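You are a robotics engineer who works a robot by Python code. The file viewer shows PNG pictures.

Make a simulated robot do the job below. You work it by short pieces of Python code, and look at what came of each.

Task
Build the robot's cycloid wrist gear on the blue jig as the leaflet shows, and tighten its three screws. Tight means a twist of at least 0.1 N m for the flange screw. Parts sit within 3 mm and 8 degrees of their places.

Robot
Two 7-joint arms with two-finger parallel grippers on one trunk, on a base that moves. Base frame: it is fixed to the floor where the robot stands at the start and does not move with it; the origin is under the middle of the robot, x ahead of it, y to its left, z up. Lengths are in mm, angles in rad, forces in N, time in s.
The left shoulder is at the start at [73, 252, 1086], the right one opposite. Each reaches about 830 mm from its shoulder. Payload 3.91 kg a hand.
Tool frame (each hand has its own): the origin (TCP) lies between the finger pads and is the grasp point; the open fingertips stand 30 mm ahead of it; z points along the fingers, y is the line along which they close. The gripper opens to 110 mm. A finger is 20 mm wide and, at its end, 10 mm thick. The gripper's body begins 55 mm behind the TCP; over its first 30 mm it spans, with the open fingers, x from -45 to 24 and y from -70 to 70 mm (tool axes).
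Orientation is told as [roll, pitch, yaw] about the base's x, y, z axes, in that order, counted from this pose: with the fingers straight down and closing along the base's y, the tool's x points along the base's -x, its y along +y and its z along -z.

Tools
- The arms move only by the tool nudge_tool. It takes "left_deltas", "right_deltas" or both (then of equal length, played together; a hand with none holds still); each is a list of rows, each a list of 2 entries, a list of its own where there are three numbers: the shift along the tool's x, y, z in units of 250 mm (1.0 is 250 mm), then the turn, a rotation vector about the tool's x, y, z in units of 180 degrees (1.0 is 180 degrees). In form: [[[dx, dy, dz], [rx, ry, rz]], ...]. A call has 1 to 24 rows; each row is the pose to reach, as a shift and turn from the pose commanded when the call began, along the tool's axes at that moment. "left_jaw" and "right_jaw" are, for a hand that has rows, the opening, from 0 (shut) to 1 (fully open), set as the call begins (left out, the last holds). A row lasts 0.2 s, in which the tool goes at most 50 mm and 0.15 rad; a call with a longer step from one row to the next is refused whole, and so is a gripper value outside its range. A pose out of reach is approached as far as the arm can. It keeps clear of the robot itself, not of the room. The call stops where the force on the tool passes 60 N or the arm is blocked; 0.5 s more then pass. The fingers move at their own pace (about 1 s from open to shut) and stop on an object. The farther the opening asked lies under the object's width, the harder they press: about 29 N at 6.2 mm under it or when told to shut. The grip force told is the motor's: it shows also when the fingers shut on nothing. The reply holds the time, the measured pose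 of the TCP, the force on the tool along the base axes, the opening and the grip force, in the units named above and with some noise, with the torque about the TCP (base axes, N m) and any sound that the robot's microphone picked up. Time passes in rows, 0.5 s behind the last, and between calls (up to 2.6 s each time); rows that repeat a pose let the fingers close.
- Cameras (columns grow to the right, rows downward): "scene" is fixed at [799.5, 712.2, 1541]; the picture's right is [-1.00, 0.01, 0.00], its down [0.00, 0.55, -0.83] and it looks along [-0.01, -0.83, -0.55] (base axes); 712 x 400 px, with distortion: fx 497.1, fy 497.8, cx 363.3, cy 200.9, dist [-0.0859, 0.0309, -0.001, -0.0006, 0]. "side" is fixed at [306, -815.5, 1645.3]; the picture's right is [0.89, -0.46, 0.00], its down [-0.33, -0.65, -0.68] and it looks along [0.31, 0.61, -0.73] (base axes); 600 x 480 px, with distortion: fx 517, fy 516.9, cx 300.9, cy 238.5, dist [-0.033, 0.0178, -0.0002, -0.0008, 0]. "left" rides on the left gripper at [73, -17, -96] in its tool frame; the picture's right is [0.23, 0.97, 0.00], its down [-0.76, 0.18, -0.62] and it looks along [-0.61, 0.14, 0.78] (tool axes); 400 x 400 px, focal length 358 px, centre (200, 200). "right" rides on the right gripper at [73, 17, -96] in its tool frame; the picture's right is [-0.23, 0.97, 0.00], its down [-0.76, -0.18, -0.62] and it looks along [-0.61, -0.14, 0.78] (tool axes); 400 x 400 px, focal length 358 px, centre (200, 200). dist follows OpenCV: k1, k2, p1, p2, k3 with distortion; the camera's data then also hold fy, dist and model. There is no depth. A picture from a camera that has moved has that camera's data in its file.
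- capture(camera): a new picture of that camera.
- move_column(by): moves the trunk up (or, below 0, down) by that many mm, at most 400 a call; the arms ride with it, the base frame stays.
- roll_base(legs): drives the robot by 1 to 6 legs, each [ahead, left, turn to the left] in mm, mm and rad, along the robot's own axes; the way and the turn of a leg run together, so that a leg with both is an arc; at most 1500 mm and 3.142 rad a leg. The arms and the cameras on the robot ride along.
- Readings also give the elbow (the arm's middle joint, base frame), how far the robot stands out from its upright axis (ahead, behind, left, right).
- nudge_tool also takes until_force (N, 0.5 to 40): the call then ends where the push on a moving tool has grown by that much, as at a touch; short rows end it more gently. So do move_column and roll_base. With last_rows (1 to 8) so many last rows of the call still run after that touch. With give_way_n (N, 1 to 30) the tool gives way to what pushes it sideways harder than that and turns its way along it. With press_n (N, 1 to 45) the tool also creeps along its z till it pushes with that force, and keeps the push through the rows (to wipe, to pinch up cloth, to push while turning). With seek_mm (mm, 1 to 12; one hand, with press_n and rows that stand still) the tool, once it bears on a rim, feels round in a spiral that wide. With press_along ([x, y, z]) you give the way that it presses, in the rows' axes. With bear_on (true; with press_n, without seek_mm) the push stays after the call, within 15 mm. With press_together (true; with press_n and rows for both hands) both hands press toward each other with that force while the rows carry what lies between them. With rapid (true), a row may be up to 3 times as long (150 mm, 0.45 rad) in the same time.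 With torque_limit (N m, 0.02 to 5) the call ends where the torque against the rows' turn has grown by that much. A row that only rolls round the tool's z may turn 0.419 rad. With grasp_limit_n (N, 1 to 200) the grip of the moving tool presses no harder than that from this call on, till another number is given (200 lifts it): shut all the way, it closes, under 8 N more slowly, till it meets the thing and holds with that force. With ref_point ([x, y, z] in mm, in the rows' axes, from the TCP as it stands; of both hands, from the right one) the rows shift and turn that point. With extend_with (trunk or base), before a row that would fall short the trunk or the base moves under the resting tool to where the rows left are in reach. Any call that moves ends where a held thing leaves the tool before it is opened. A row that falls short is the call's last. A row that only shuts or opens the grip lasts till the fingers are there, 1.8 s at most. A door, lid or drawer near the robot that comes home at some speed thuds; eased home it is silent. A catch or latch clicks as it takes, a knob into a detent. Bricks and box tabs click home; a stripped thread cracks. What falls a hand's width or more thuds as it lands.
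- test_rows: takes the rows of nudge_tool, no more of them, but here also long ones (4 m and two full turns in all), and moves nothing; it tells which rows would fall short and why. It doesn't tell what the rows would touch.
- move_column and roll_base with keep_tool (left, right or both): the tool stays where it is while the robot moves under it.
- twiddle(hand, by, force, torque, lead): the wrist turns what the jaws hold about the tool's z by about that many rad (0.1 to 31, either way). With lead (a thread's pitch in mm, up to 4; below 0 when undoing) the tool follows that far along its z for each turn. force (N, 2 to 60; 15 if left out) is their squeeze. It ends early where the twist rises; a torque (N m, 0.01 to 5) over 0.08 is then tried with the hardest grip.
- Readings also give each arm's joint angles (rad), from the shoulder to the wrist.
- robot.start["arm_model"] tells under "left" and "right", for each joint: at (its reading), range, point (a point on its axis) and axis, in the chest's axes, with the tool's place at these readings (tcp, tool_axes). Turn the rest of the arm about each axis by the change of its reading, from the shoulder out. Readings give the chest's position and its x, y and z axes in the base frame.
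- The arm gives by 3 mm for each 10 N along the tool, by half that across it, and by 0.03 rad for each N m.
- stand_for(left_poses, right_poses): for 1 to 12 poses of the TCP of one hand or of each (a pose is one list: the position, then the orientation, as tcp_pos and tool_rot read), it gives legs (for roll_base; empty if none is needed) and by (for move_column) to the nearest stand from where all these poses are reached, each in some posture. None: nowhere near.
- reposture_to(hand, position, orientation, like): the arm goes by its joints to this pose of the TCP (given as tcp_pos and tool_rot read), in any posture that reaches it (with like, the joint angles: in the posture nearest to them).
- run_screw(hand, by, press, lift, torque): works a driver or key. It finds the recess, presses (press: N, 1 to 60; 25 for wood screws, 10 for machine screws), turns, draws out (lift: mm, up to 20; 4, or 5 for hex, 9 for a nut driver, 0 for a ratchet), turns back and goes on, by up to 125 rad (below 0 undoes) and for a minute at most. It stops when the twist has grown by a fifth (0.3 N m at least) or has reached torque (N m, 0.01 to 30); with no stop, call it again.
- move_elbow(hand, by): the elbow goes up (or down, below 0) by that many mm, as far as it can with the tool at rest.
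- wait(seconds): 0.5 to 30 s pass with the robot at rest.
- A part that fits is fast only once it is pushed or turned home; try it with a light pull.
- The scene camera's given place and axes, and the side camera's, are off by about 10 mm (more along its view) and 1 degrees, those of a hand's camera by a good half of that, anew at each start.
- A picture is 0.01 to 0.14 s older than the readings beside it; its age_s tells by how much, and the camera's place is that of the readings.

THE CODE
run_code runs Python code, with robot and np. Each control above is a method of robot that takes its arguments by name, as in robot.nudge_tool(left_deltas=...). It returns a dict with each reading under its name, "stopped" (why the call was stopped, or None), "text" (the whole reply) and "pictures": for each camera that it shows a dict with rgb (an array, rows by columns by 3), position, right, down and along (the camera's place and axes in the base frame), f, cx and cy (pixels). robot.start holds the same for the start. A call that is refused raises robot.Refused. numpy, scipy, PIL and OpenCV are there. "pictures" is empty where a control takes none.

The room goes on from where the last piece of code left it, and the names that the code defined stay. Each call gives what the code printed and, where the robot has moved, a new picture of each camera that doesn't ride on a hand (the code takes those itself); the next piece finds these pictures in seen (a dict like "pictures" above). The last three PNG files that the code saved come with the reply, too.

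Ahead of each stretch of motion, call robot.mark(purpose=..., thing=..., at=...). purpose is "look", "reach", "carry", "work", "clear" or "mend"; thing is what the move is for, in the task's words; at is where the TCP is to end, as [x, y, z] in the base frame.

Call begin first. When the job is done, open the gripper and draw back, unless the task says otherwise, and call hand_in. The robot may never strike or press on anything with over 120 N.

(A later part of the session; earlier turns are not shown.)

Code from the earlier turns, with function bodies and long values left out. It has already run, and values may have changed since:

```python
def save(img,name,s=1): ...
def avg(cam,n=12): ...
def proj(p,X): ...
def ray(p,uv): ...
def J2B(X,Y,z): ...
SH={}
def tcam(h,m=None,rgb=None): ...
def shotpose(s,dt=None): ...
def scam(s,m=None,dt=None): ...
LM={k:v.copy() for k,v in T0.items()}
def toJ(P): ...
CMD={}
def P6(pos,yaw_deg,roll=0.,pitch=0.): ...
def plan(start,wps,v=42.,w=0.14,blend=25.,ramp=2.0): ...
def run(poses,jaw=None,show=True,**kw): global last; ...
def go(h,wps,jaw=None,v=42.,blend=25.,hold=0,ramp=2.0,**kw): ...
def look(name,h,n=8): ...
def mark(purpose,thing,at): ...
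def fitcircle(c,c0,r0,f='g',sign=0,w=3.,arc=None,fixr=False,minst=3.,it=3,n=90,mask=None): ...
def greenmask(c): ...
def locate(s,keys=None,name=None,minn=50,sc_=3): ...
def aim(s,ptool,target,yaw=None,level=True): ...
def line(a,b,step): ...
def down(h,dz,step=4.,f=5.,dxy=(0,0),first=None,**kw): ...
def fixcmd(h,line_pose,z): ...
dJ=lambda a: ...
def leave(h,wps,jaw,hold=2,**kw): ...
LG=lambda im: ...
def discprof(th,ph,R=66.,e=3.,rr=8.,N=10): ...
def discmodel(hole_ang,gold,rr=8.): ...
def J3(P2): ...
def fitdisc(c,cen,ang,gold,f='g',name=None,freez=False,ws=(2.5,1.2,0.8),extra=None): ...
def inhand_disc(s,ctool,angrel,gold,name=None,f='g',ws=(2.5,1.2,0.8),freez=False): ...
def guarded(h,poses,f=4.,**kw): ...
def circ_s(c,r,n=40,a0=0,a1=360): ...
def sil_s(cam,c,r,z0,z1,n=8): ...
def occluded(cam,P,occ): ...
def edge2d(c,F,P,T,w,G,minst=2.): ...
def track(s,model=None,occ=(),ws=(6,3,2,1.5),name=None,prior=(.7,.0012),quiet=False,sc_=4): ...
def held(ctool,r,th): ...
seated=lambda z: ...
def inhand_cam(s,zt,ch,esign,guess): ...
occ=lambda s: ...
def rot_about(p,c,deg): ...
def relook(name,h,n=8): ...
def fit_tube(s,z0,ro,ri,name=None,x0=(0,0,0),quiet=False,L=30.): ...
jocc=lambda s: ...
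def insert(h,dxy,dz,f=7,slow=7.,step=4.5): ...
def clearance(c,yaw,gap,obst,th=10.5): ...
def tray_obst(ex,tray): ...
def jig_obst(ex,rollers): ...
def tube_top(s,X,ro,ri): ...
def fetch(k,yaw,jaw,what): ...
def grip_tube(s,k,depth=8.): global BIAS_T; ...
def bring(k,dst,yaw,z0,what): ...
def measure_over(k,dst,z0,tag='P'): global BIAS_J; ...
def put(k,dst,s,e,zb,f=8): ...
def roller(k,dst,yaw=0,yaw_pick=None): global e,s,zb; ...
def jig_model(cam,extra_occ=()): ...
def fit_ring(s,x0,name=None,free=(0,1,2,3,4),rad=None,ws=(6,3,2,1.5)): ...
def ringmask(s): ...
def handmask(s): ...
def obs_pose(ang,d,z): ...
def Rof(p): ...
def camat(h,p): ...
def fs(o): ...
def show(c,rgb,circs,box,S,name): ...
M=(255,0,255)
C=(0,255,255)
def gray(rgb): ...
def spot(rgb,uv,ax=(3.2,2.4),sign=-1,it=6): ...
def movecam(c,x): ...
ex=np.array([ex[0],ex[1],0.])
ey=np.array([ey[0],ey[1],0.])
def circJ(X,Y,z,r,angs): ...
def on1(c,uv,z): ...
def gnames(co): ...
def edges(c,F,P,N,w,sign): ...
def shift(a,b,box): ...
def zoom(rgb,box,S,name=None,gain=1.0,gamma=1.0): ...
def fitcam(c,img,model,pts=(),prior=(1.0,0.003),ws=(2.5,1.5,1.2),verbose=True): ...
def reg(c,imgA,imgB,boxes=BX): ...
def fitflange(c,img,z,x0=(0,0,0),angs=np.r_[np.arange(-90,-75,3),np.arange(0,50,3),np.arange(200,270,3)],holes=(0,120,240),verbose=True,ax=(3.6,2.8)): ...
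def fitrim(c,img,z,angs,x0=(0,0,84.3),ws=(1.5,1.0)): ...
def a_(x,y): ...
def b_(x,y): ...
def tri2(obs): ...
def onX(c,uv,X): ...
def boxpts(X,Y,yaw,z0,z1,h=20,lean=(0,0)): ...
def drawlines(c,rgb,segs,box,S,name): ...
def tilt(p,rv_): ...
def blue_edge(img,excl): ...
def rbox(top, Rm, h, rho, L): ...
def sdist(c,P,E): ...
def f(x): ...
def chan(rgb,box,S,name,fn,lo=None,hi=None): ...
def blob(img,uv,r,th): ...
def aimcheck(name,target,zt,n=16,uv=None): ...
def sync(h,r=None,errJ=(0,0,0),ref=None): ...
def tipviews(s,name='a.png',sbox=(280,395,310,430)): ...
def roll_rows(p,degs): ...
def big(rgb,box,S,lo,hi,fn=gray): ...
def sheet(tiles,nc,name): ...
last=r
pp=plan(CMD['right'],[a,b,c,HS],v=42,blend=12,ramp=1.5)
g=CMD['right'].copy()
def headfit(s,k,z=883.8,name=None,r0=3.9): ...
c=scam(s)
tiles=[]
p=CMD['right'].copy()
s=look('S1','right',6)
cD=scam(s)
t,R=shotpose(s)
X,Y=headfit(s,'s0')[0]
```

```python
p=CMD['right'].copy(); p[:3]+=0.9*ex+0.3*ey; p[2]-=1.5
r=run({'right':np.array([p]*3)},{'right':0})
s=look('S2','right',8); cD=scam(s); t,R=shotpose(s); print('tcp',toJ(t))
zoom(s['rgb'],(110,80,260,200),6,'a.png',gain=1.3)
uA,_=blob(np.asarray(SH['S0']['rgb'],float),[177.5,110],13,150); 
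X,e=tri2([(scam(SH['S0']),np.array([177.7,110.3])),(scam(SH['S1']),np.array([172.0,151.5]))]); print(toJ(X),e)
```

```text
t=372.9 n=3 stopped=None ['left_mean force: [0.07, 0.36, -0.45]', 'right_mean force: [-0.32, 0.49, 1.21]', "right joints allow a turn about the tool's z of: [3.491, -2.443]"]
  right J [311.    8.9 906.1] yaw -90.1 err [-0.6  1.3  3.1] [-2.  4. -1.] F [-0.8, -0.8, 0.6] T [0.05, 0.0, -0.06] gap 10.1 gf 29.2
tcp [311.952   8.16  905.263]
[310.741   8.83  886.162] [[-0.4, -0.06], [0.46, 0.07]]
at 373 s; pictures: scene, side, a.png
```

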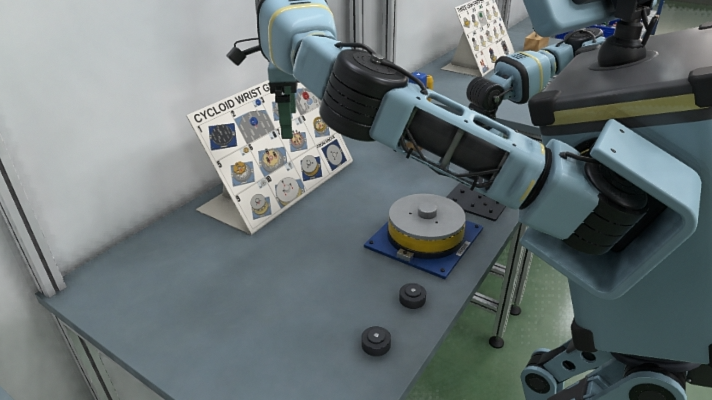

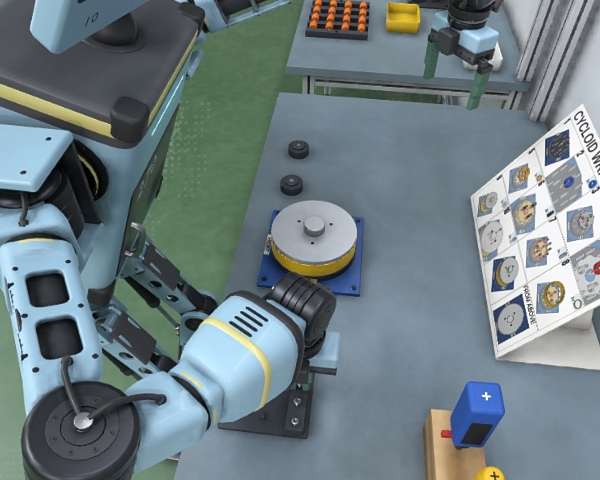

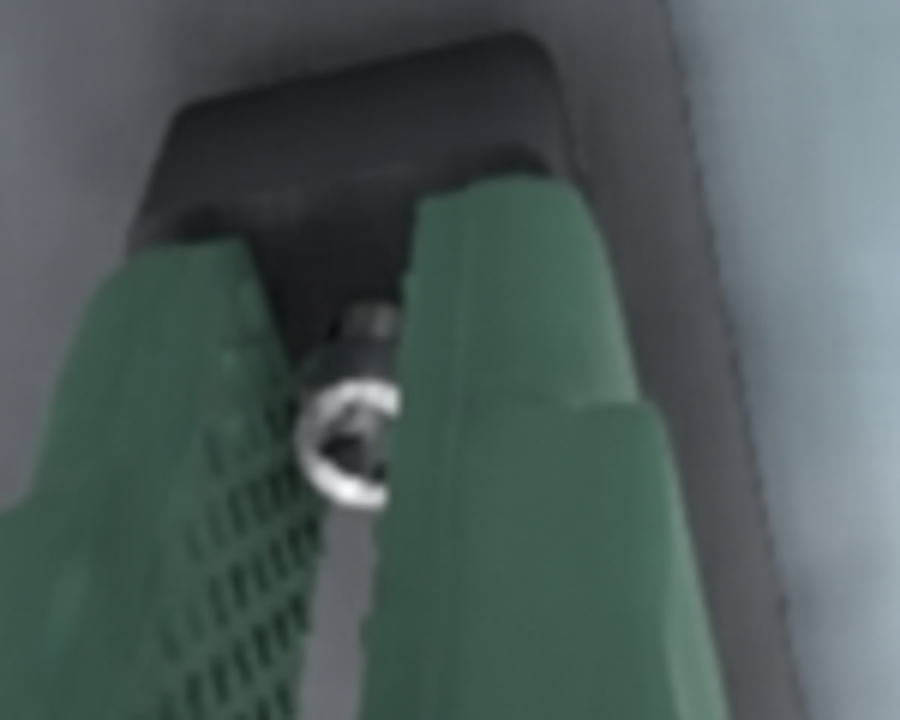

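```python
sync('right'); 
mark('carry','first flange screw',J2B(37,0,958))
g=CMD['right'].copy(); lift=[]
for dz in(5,14,26):
    p=g.copy(); p[2]+=dz; lift.append(p)
a=lift[-1].copy(); a[2]+=22
H1=P6(J2B(37.0,0.3,974),-90)
b=P6(J2B(130,3,990),-90); c=P6(J2B(42,0.5,986),-90)
pp=np.vstack([lift,plan(lift[-1],[a,b,c,H1],v=38,blend=18,ramp=1.5)])
for p in pp: print(np.round(toJ(p[:3]),1),end=' ')
r=run({'right':pp})
s=look('S3','right',16); cD=scam(s); t,R=shotpose(s); print('tcp',toJ(t))
save(s['rgb'],'a.png',2)
zoom(s['rgb'],(130,80,230,190),8,'b.png',gain=1.2)
sl=look('OB5','left',12); SC=avg('scene',16)
sheet([zoom(sl['rgb'],(120,200,220,300),7,gain=1.2),zoom(SC['rgb'],(400,165,470,235),10,gain=1.3)],2,'c.png')
```

```text
[311.    8.9 911.1] [311.    8.9 920.1] [311.    8.9 932.1] [307.    8.8 950. ] [272.2   7.6 961.8] [235.4   6.4 969.1] [198.6   5.2 976.4] [161.8   4.  983.7] [124.8   2.9 989.2] [ 87.3   1.8 988.1] [ 49.9   0.7 985.7] [ 37.    0.3 974. ] t=375.8 n=12 stopped=None ["right joints allow a turn about the tool's z of: [2.967, -2.967]"]
  right J [ 37.2   1.3 970.9] yaw -90.1 err [ 0.8 -0.7 -3.1] [-2.  2. -1.] F [-1.0, 0.1, 0.5] T [-0.03, -0.04, -0.02] gap 10.1 gf 29.2
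tcp [ 38.617   0.391 970.942]
at 376 s; pictures: scene, side, a.png, b.png, c.png
```

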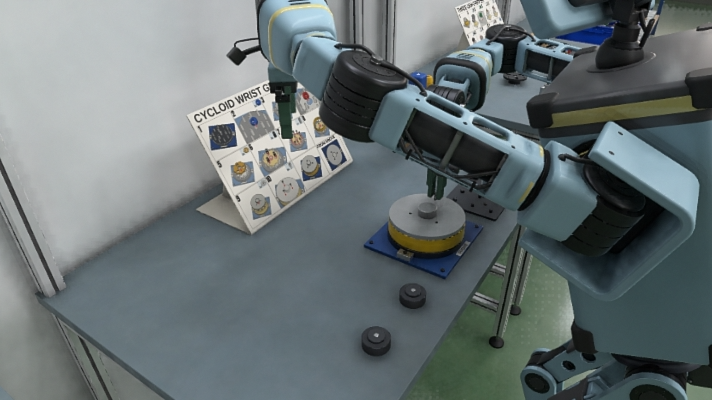

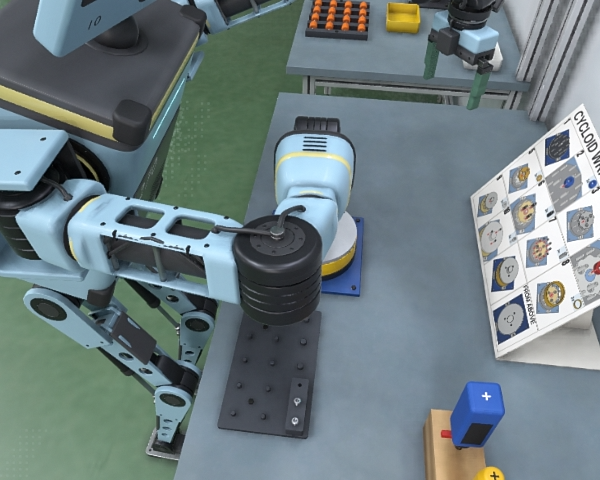

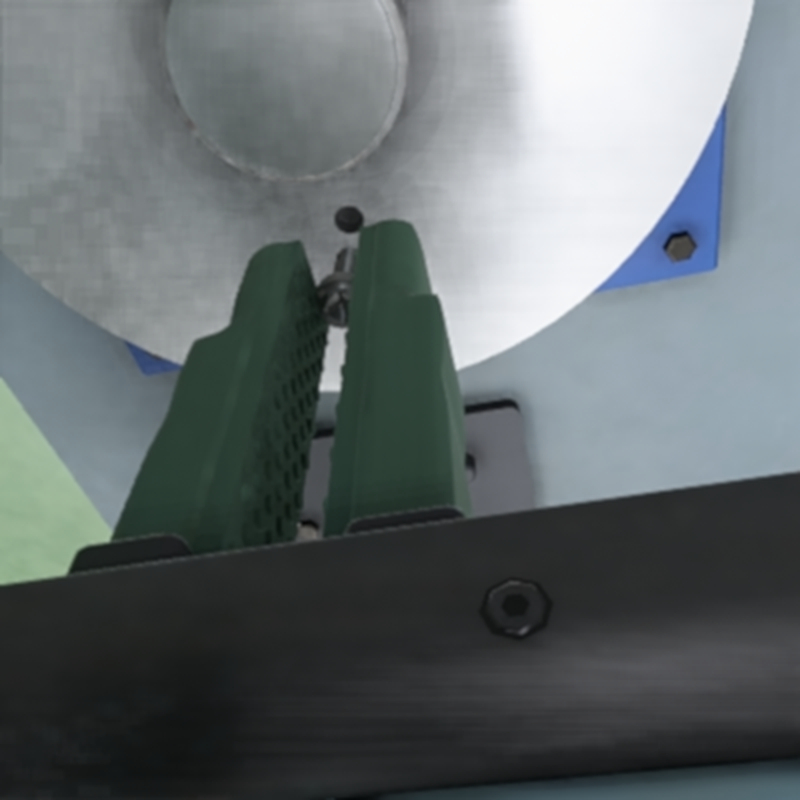

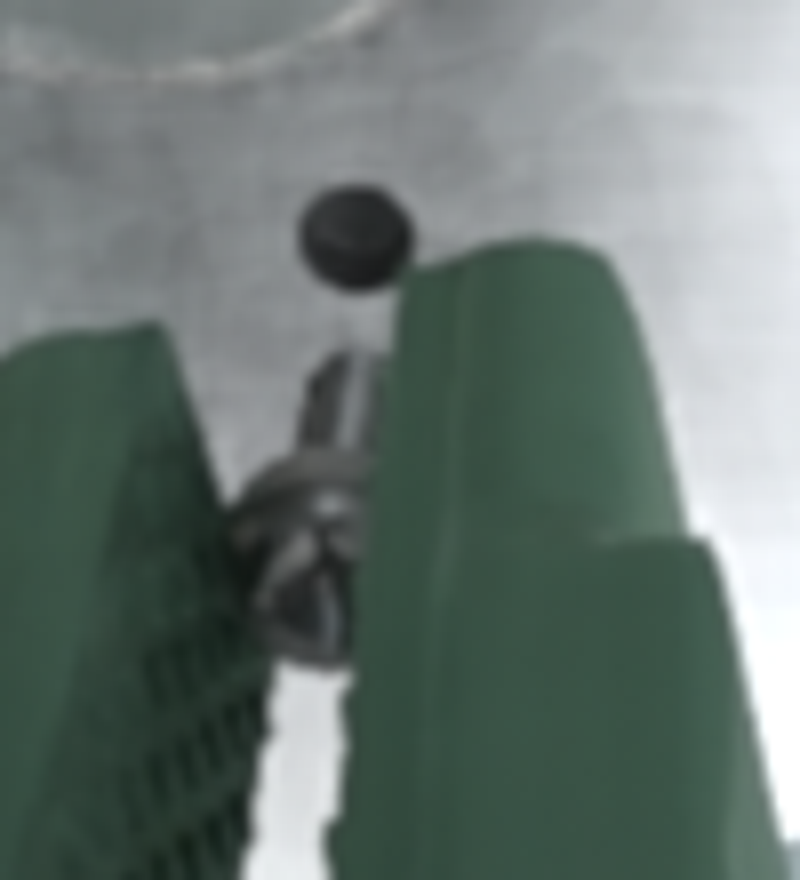

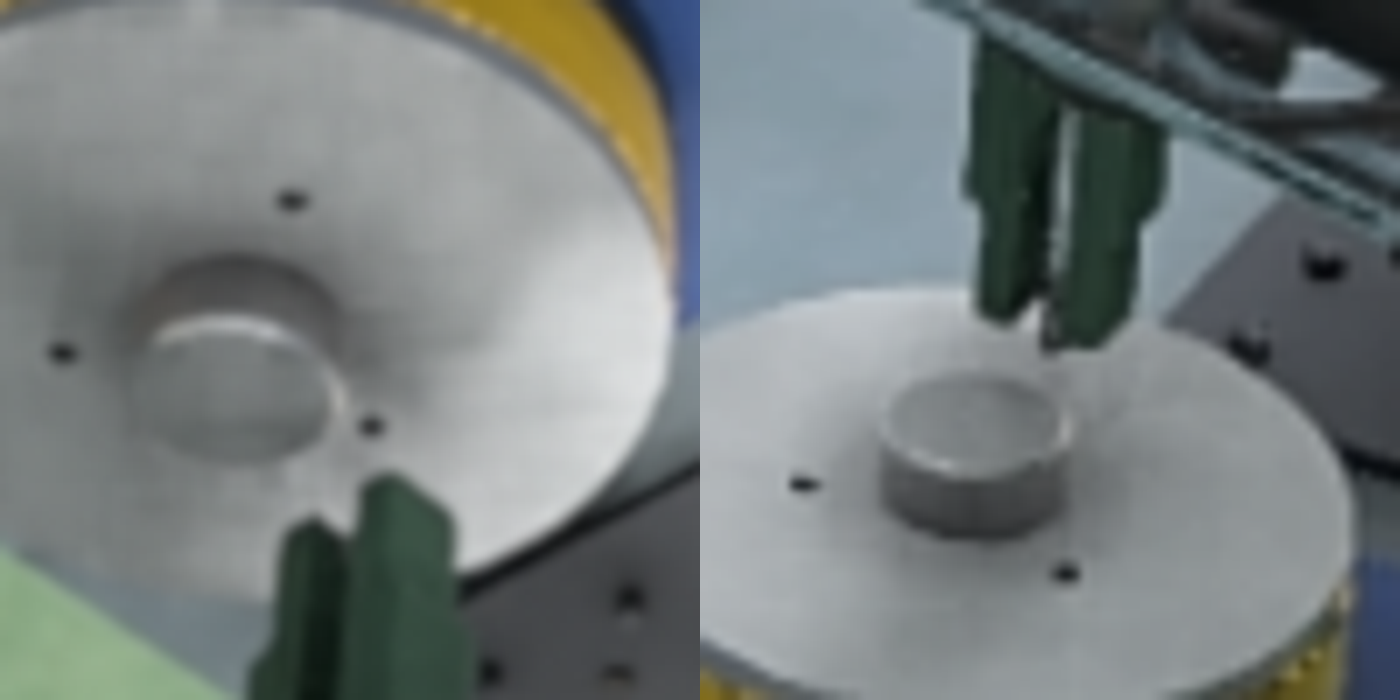

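```python
def rayz(c,uv,z):
    d=np.array(ray(c,uv)).reshape(-1); o=np.array(c['position']); return o+d*(z-o[2])/d[2]
ct=tcam('right')
for z in(19,20.5,22): print('head top',rayz(ct,[171.0,153.6],z))
imgD=np.asarray(s['rgb'],float)
o=fitcircle(cD,on1(cD,[174.2,109.2],917.4),3.1,w=1.2); print('hole',fs(o),'in tool',R.T@(o['c']-t))
rim=fitcircle(cD,J2B(1.6,-.6,917.4),84.2,w=3,n=240); print('rim',fs(rim))
def tcirc(x,y,z,r): return (np.array([x,y,z]),r)
tiles=[]
for x0,z0,L in((0.3,20.5,20),(-0.7,22,20),(0.3,20.5,18)):
    circs=[(np.array([x0,0,z0]),4.4,M),(np.array([x0,0,z0+4]),5.5,C),(np.array([x0,0,z0+L-1]),2.5,(255,255,0)),(np.array([x0,0,z0+L]),1.8,(255,0,0))]
    tiles.append(show(ct,np.clip(imgD*1.7,0,255),circs,(152,98,192,170),12,'a.png'))
sheet(tiles,3,'a.png')
```

```text
head top [ 0.01   0.634 19.   ]
head top [-0.862  0.281 20.5  ]
head top [-1.733 -0.072 22.   ]
hole ([37.14, 0.15, 917.4], 3.13, 0.024, 90) in tool [ 1.369 -0.154 53.545]
rim ([0.7, 0.1, 917.4], 83.37, 0.041, 70)
at 376 s; pictures: a.png
```

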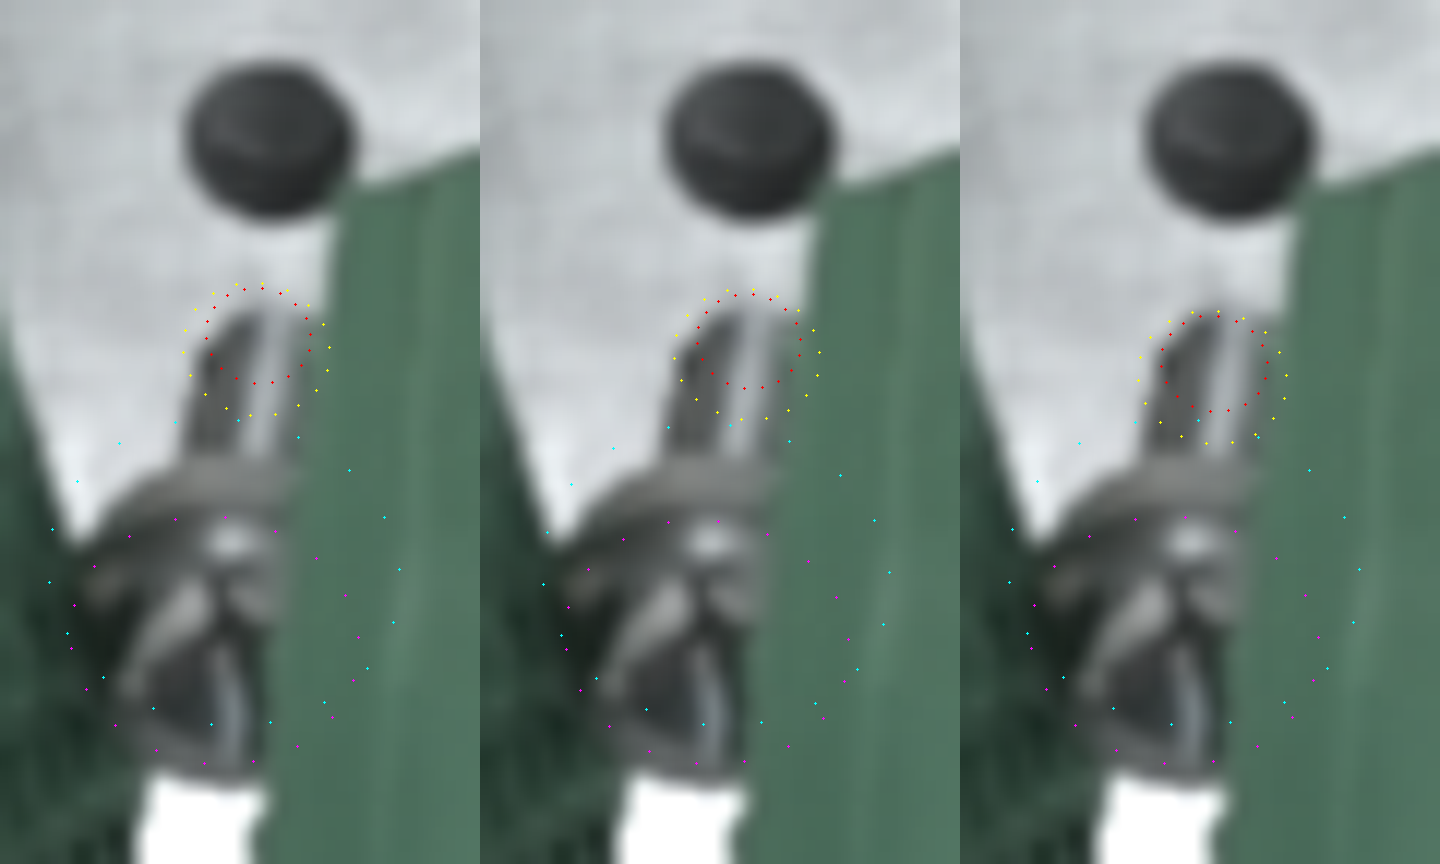

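```python
p=CMD['right'].copy(); rows=[]
for dz,k in((3,.6),(7,1),(9.5,1)):
    q=p.copy(); q[:3]+=k*(-2.2*ex-0.35*ey); q[2]-=dz; rows.append(q)
r=run({'right':np.array(rows)})
def holecheck(name,P0,xs=(-1.1,0.2),ztip=41.0):
    s=look(name,'right',12); c=scam(s); t,R=shotpose(s); img=np.asarray(s['rgb'],float)
    u=proj(c,P0)[0]; 
    o=fitcircle(c,np.array(P0),3.1,w=1.5,sign=1); 
    print('tcp',toJ(t),'hole',fs(o),'in tool',R.T@(o['c']-t))
    circs=[(np.array([xs[0],xs[1],ztip-1]),2.5,(255,255,0)),(np.array([xs[0],xs[1],(R.T@(o['c']-t))[2]]),2.5,(255,0,0)),(R.T@(o['c']-t),3.1,C)]
    show(ct,np.clip(img*1.6,0,255),circs,(152,98,196,170),12,'a.png')
    return s,o,t,R
s,o,t,R=holecheck('S4',J2B(37.14,0.15,917.4))
```

```text
t=376.7 n=3 stopped=None ["right joints allow a turn about the tool's z of: [2.967, -2.967]"]
  right J [ 33.1   1.7 962.5] yaw -90.1 err [ 2.4  0.5 -2. ] [-2.  4. -1.] F [-0.7, 0.7, 0.1] T [0.01, 0.01, 0.04] gap 10.1 gf 29.1
tcp [ 34.066   0.335 962.545] hole ([37.72, 0.04, 917.4], 4.29, 0.173, 44) in tool [-3.811 -0.197 45.132]
at 377 s; pictures: scene, side, a.png
```

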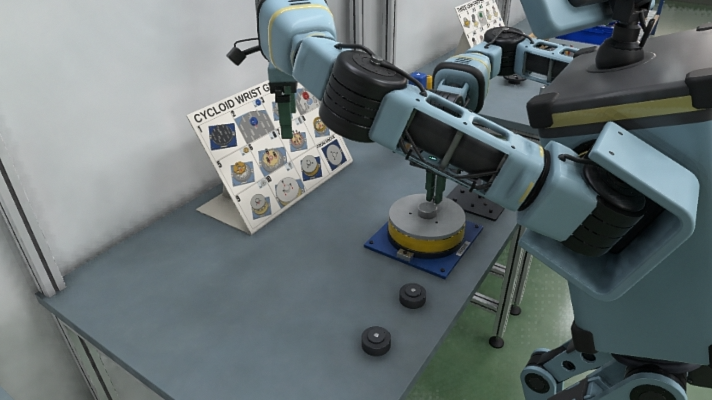

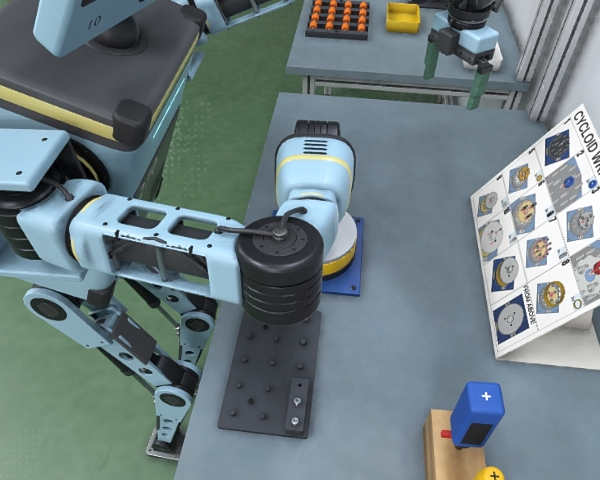

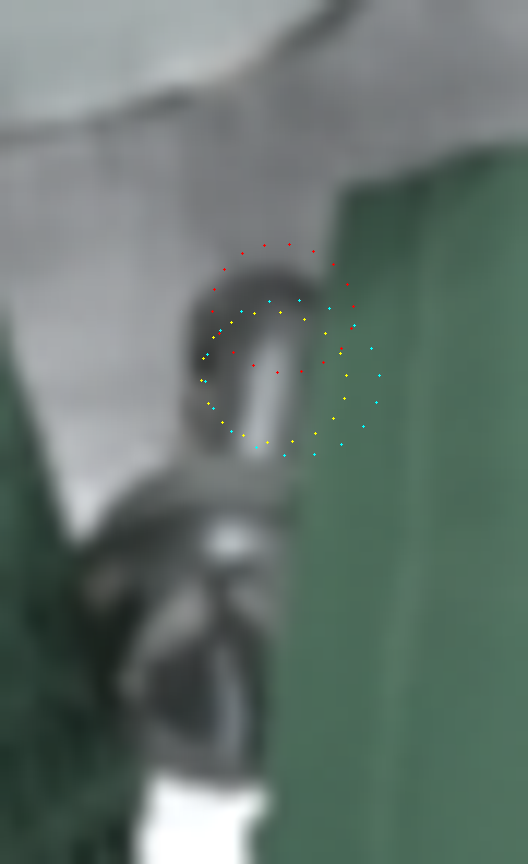

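```python
p=CMD['right'].copy(); rows=[]
for dz,k in((0.5,1),(1.5,1),(3,1),(4.5,1),(6,1),(7.5,1),(9,1),(10.5,1),(12,1),(13.5,1)):
    q=p.copy(); q[:3]+=k*(1.2*ex-0.4*ey); q[2]-=dz; rows.append(q)
r=guarded('right',np.array(rows),f=3.5)
s=look('S5','right',12); t,R=shotpose(s); print('tcp',toJ(t), 'hole in tool',R.T@(np.array(J2B(37.14,0.15,917.4))-t))
zoom(s['rgb'],(152,98,196,170),12,'a.png',gain=1.6)
```

```text
t=379.2 n=10 stopped=None ["right joints allow a turn about the tool's z of: [2.967, -2.967]"]
  right J [ 36.4  -0.  947.2] yaw -90.1 err [ 0.1 -0.6 -3.8] [-2.  2. -1.] F [0.2, 1.0, -3.4] T [0.03, -0.02, 0.05] gap 10.1 gf 28.5
tcp [ 37.299  -0.966 946.898] hole in tool [ 0.104  1.175 29.496]
at 379 s; pictures: scene, side, a.png
```

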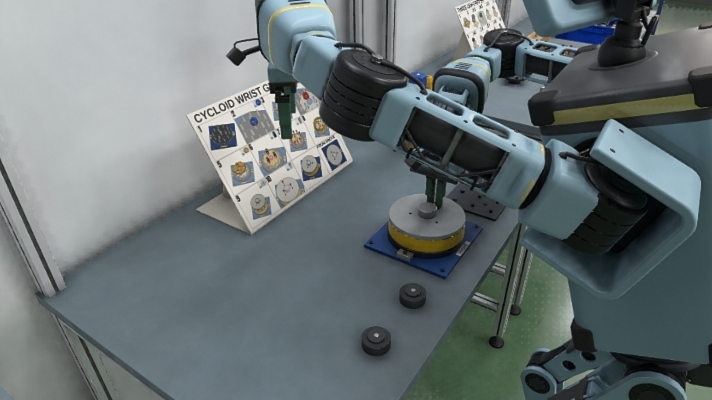

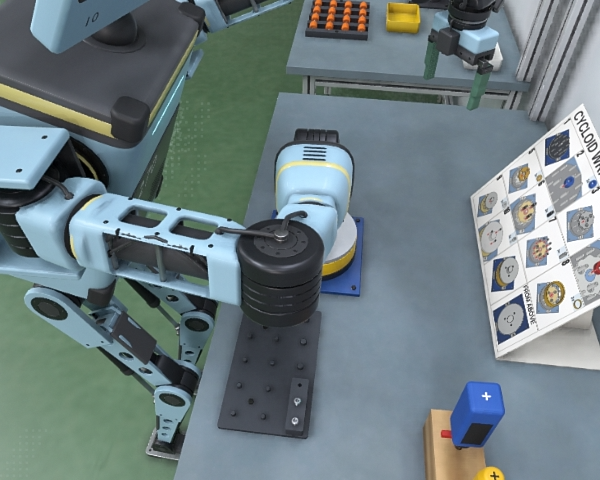

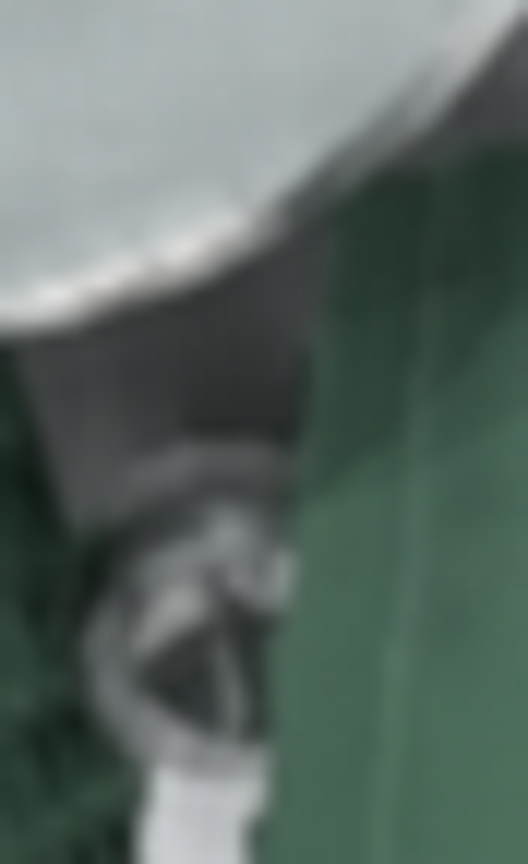

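```python
sync('right'); CMD['right'][2]+=1.5
G2=P6(J2B(343.8,8.8,908.5),-150)
mark('reach','second flange screw',G2[:3])
g=CMD['right'].copy(); a=g.copy(); a[2]=985
b=P6(J2B(325,8.8,965),-148); c=G2.copy(); c[2]=945
pp=plan(g,[a,b,c],v=42,blend=14,ramp=1.5)
dn=[]
for z in(931,920,912.5,908.5):
    q=G2.copy(); q[2]=z; dn.append(q)
pp=np.vstack([[g,g],pp,dn]); print(len(pp))
r=run({'right':pp},{'right':21})
s=look('S6','right',8); cD=scam(s); t,R=shotpose(s); print('tcp',toJ(t))
def headtool(s,z=884.7,guess=(172,148)):
    img=np.asarray(s['rgb'],float); c=scam(s); t,R=shotpose(s)
    u,rr=blob(img,guess,20,150); u,rr=blob(img,u,15,150); P=on1(c,u,z); print('uv',u,rr,'head',toJ(P),'tool',R.T@(P-t)); return P,R.T@(P-t)
P,pt=headtool(s)
zoom(s['rgb'],(110,80,260,200),6,'a.png',gain=1.1)
sl=look('OB6','left',12); SC=avg('scene',16)
sheet([zoom(sl['rgb'],(120,200,220,300),7,gain=1.2),zoom(SC['rgb'],(400,175,470,245),10,gain=1.3)],2,'c.png')
```

```text
16
t=383.1 n=16 stopped=None ["right joints allow a turn about the tool's z of: [2.443, -3.316]"]
  right J [344.8   9.3 909.6] yaw -149.8 err [-0.2 -1.1  1.1] [4. 3. 4.] F [0.1, -0.3, -0.1] T [0.0, 0.02, 0.02] gap 20.7 gf 0.0
tcp [345.062   8.804 908.959]
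uv [168.635 146.048] 12.060995729457511 head [344.431   8.908 884.7  ] tool [ 0.334 -0.584 24.258]
at 383 s; pictures: scene, side, a.png, c.png
```

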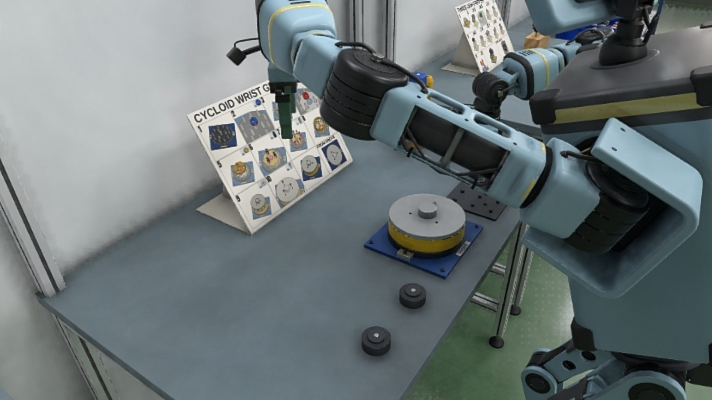

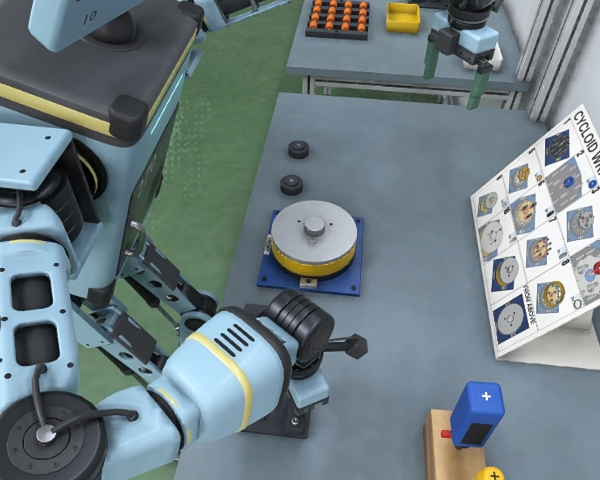

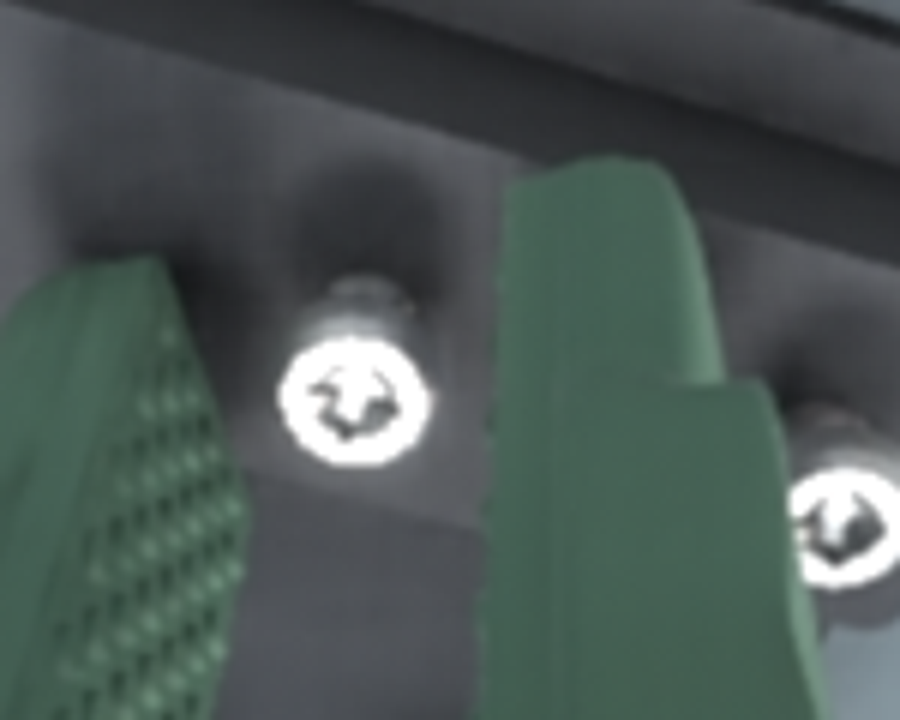

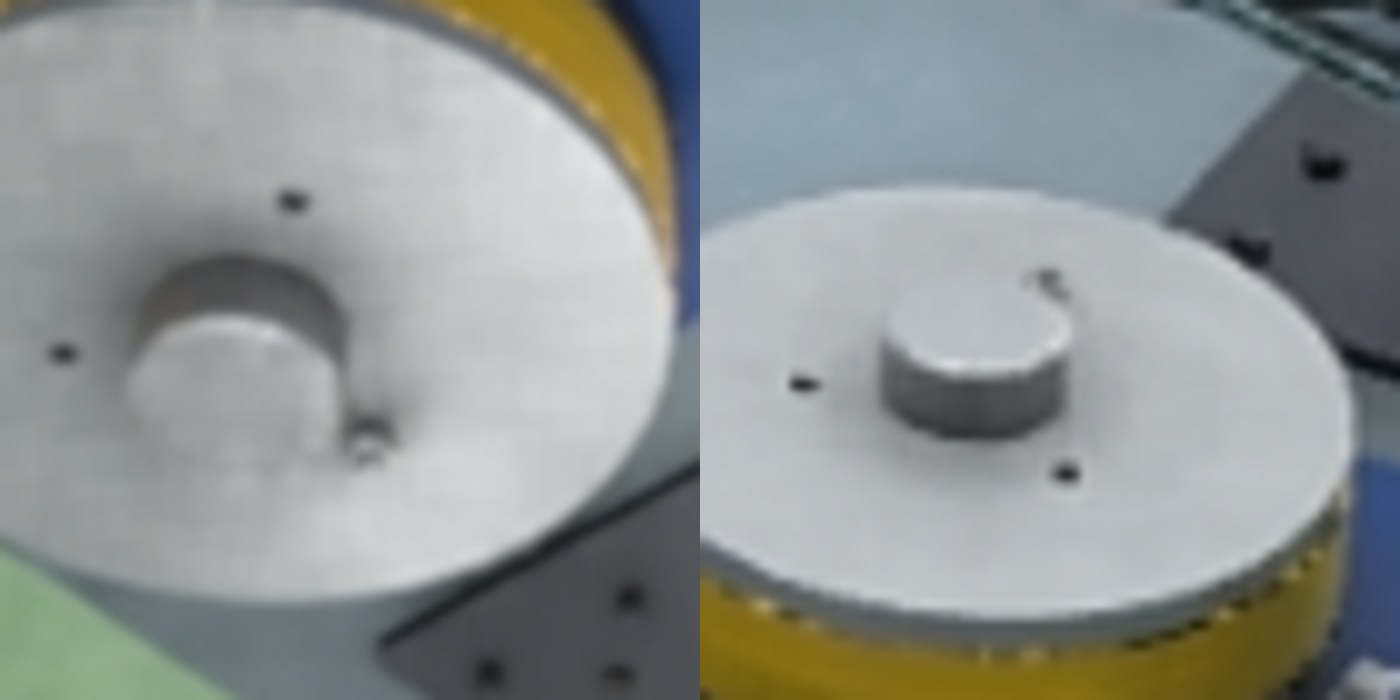

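```python
def grab_carry(pt,holeXY,yaw,what,tag,zh=967.0):
    Rm=Rof(CMD['right']); p=CMD['right'].copy(); p[:3]+=Rm@np.array([0,0.5*pt[1],0.8*(pt[2]-22.5)])
    r=run({'right':np.array([p]*2)},{'right':0})
    if not 8.5<last['right_finger_gap']<12: print('GRIP?'); return None
    s=look(tag+'g','right',4); t,R=shotpose(s); print('grip tcp',toJ(t)); zg=t[2]-884.7
    mark('carry',what,J2B(holeXY[0],holeXY[1],950))
    g=CMD['right'].copy(); lift=[]
    for dz in(5,14,26):
        q=g.copy(); q[2]+=dz; lift.append(q)
    a=lift[-1].copy(); a[2]+=22
    Hh=P6(J2B(holeXY[0]+0.25,holeXY[1]-0.5,zh),yaw); Hh[:3]-=Rof(Hh)@np.array([pt[0],0,0])
    b=P6(J2B(130,holeXY[1]*0.7,992),yaw); c=Hh.copy(); c[2]=988
    dn=[]
    for z in(zh+11,zh+4,zh):
        q=Hh.copy(); q[2]=z; dn.append(q)
    pp=np.vstack([lift,plan(lift[-1],[a,b,c],v=40,blend=18,ramp=1.5),dn])
    r=run({'right':pp})
    s=look(tag+'h','right',16); t,R=shotpose(s); print('tcp',toJ(t),'head top in tool z',zg)
    return s,zg
s,zg=grab_carry(pt,(-18.55,32.1),-150,'second flange screw','S7')
save(s['rgb'],'a.png',2)
t,R=shotpose(s); hp=R.T@(np.array(J2B(-17.35,31.7,916.5))-t); print('hole expected in tool',hp)
circs=[(np.array([pt[0],0.2,zg]),4.4,M),(np.array([pt[0],0.2,zg+19]),2.5,(255,255,0)),(hp,3.1,C)]
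show(ct,np.clip(np.asarray(s['rgb'])*1.5,0,255),circs,(152,98,196,170),12,'b.png')
```

```text
t=383.6 n=2 stopped=None ["right joints allow a turn about the tool's z of: [2.443, -3.316]"]
  right J [344.7   9.2 909.6] yaw -149.8 err [-0.2 -1.3  2.5] [4. 3. 4.] F [-0.2, -0.2, 1.6] T [-0.02, 0.04, 0.03] gap 9.8 gf 29.2
grip tcp [344.941   8.741 908.995]
t=387.4 n=17 stopped=None ["right joints allow a turn about the tool's z of: [1.92, -4.014]"]
  right J [-18.5  30.6 967.4] yaw -149.8 err [-0.4  0.7  0.4] [4. 3. 4.] F [0.0, 0.0, -0.9] T [-0.03, 0.0, 0.0] gap 9.7 gf 29.2
tcp [-18.049  30.392 967.212] head top in tool z 24.295425711550706
hole expected in tool [ 0.628  1.08  50.718]
at 387 s; pictures: scene, side, a.png, b.png
```

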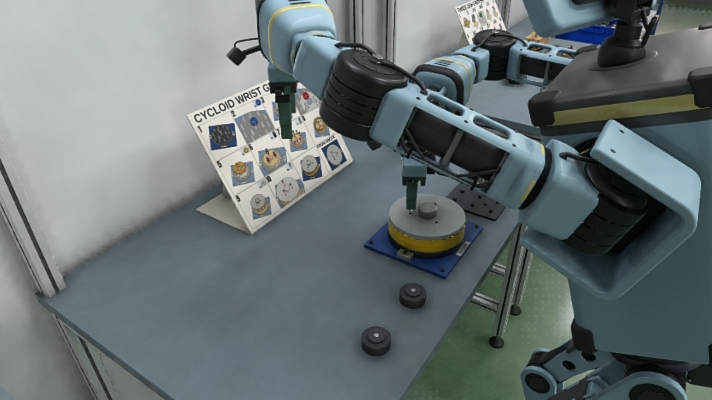

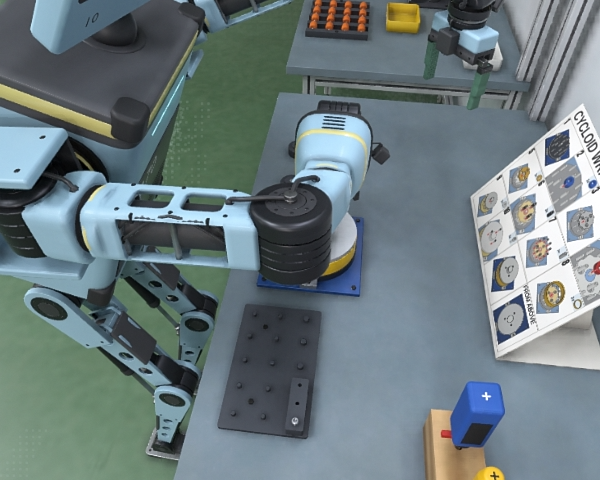

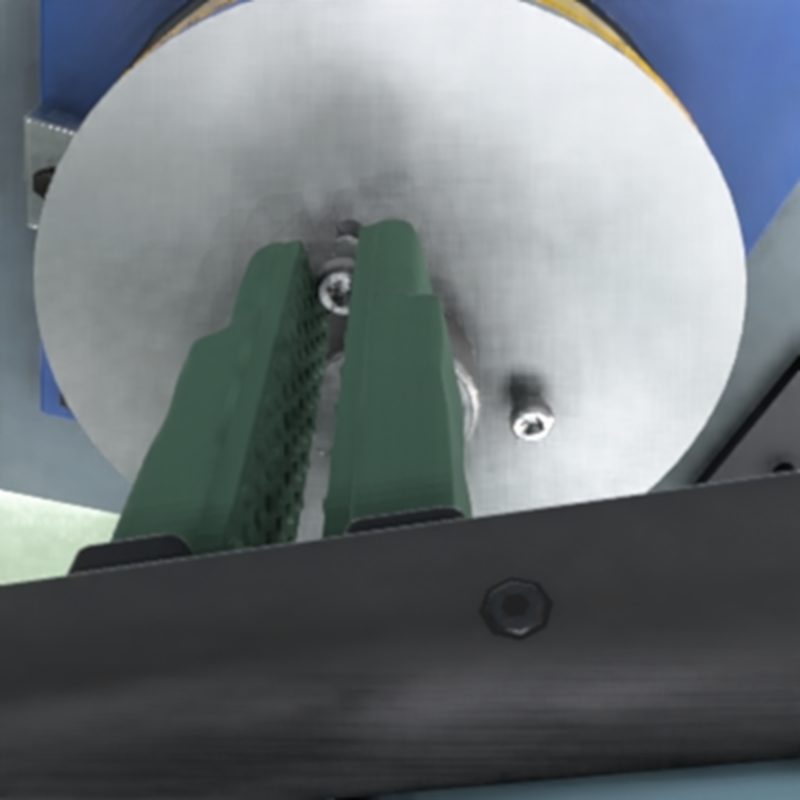

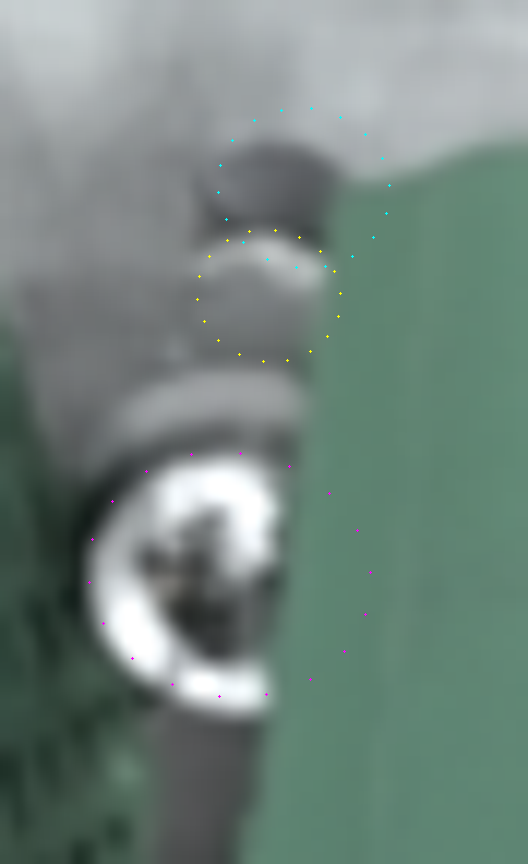

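```python
cD=scam(s); imgD=np.asarray(s['rgb'],float)
for z in(915.5,916.5,917.5):
    print(z,fitrim(cD,imgD,z,np.r_[np.arange(-25,85,2),np.arange(160,262,2)],(1,0,84.2),ws=(4,2,1.2)))
    hp=R.T@(on1(cD,[152+278/12-.5,98+220/12-.5],z)-t); print('   hole in tool',hp,toJ(t+R@hp))
print(rayz(ct,[152+228/12-.5,98+585/12-.5],zg))
# first screw: head height
u,rr=blob(imgD,[266,213],13,215); print(u,rr)
for z in(921,923,925,927): print(z,toJ(on1(cD,u,z)))
zoom(imgD,(240,175,295,230),12,'a.png')
```

```text
915.5 (array([ 1.35, -3.07, 85.34]), np.int64(84), np.float64(0.1))
   hole in tool [-0.778 -0.332 51.709] [-17.86   29.779 915.5  ]
916.5 (array([ 1.15, -2.36, 84.75]), np.int64(84), np.float64(0.1))
   hole in tool [-0.324 -0.144 50.711] [-17.928  30.261 916.5  ]
917.5 (array([ 0.95, -1.65, 84.16]), np.int64(84), np.float64(0.1))
   hole in tool [ 0.13   0.045 49.713] [-17.995  30.744 917.5  ]
[ 0.079  0.069 24.295]
[268.193 214.55 ] 9.25339718068125
921 [ 42.054  -6.001 921.   ]
923 [ 41.052  -4.484 923.   ]
925 [ 40.05   -2.966 925.   ]
927 [ 39.047  -1.448 927.   ]
at 387 s; pictures: a.png
```

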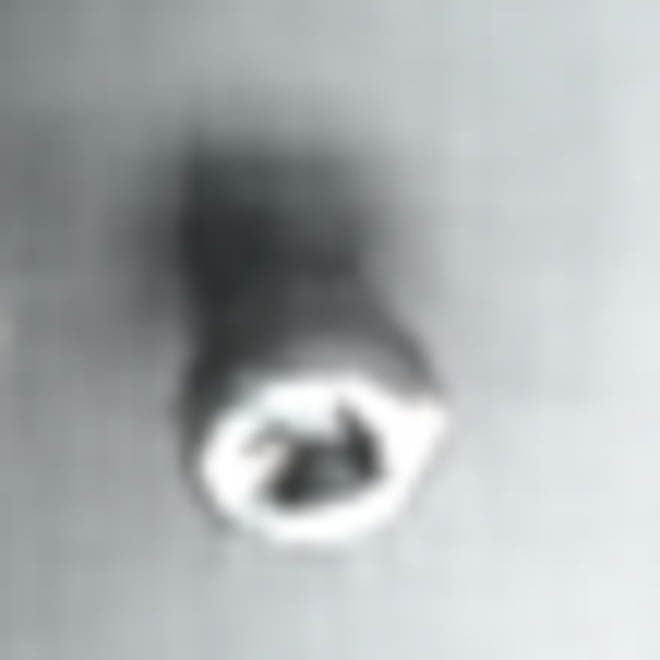

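```python
def sink(dJ_,depth,tag):
    p=CMD['right'].copy(); rows=[]
    for dz in list(np.arange(2,depth-0.5,2.2))+[depth]:
        q=p.copy(); q[:3]+=dJ_[0]*ex+dJ_[1]*ey; q[2]-=dz; rows.append(q)
    r=guarded('right',np.array(rows),f=3.5)
    s=look(tag,'right',8); t,R=shotpose(s); print('tcp',toJ(t))
    zoom(s['rgb'],(140,98,206,170),10,'a.png',gain=1.6); return s
s=sink((0,0),16.5,'S8')
```

```text
t=389.7 n=8 stopped=stopped in row 8 (right hand): the force on the tool changed by as much as was asked; the commanded pose now lies on the row's line, as far along as the tool got ["right joints allow a turn about the tool's z of: [1.92, -4.014]", "stopped in row 8 (right hand): the force on the tool changed by as much as was asked; the commanded pose now lies on the row's line, as far along as the tool got"]
  right J [-18.3  32.2 951.5] yaw -149.8 err [ 0.8 -0.4  1. ] [4. 5. 4.] F [1.3, 1.3, 0.8] T [0.01, -0.03, -0.01] gap 9.7 gf 29.0
tcp [-18.237  31.342 950.597]
at 390 s; pictures: scene, side, a.png
```

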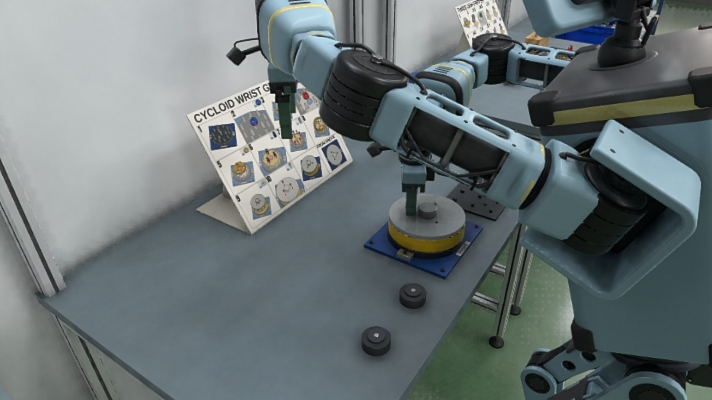

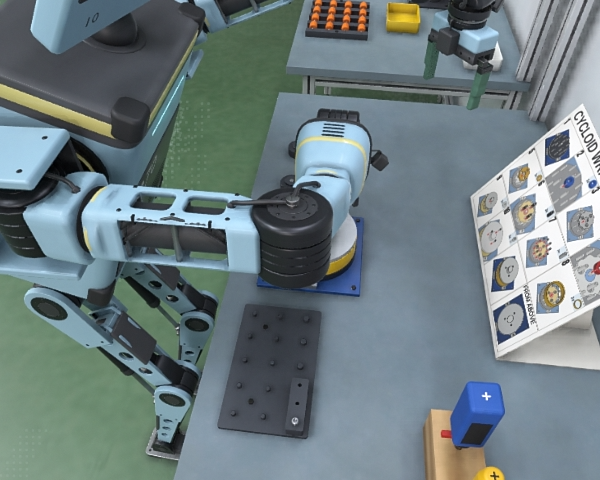

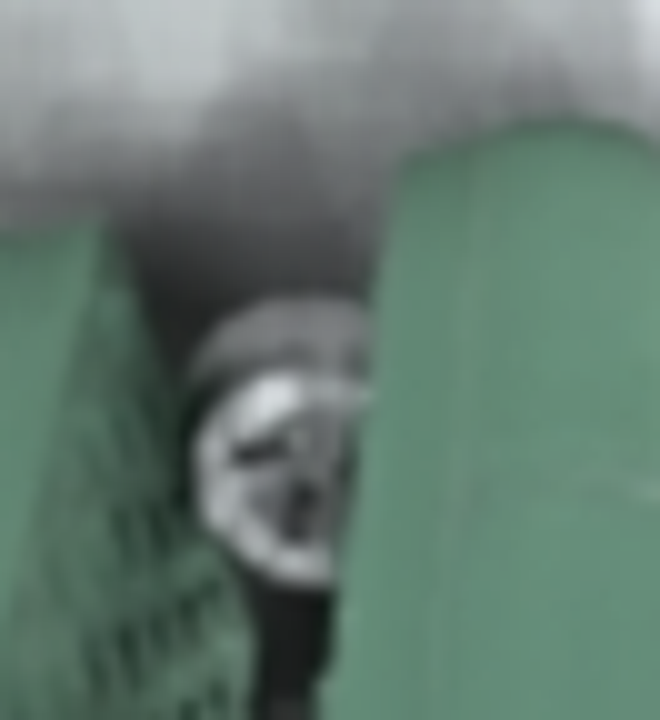

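```python
print('s2 now',toJ(on1(scam(SH['S6']),[110+838/6-.5,80+528/6-.5],884.7)))
G3=P6(J2B(376.2,8.8,907.0),-195)
mark('reach','third flange screw',G3[:3])
g=CMD['right'].copy(); a=g.copy(); a[2]=992
b=P6(J2B(355,9,968),-193); c=G3.copy(); c[2]=945
pp=plan(g,[a,b,c],v=42,blend=12,ramp=1.5)
dn=[]
for z in(931,919,911,907.0):
    q=G3.copy(); q[2]=z; dn.append(q)
print([np.round(toJ(p[:3])).tolist() for p in pp[:4]])
pp=np.vstack([[g,g],pp,dn]); print(len(pp))
r=run({'right':pp},{'right':21})
s=look('S9','right',8); cD=scam(s); t,R=shotpose(s); print('tcp',toJ(t))
P,pt=headtool(s)
zoom(s['rgb'],(110,80,260,200),6,'a.png',gain=1.1)
sl=look('OB7','left',12); SC=avg('scene',16)
sheet([zoom(sl['rgb'],(120,200,220,300),7,gain=1.2),zoom(SC['rgb'],(400,175,470,245),10,gain=1.3)],2,'c.png')
```

```text
s2 now [376.894   9.184 884.7  ]
[[-18.0, 31.0, 972.0], [6.0, 30.0, 990.0], [46.0, 27.0, 988.0], [86.0, 25.0, 985.0]]
18
t=393.8 n=18 stopped=None ["right joints allow a turn about the tool's z of: [1.92, -4.014]"]
  right J [376.8   9.8 908.7] yaw -194.9 err [ 0.5 -1.   1.7] [-1.  3.  1.] F [-0.1, 0.2, -0.1] T [-0.03, 0.02, -0.01] gap 20.7 gf 0.0
tcp [377.887   9.007 908.636]
uv [176.256 148.615] 3.523362819972964 head [379.504   7.416 884.7  ] tool [-1.169  1.994 23.932]
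at 394 s; pictures: scene, side, a.png, c.png
```

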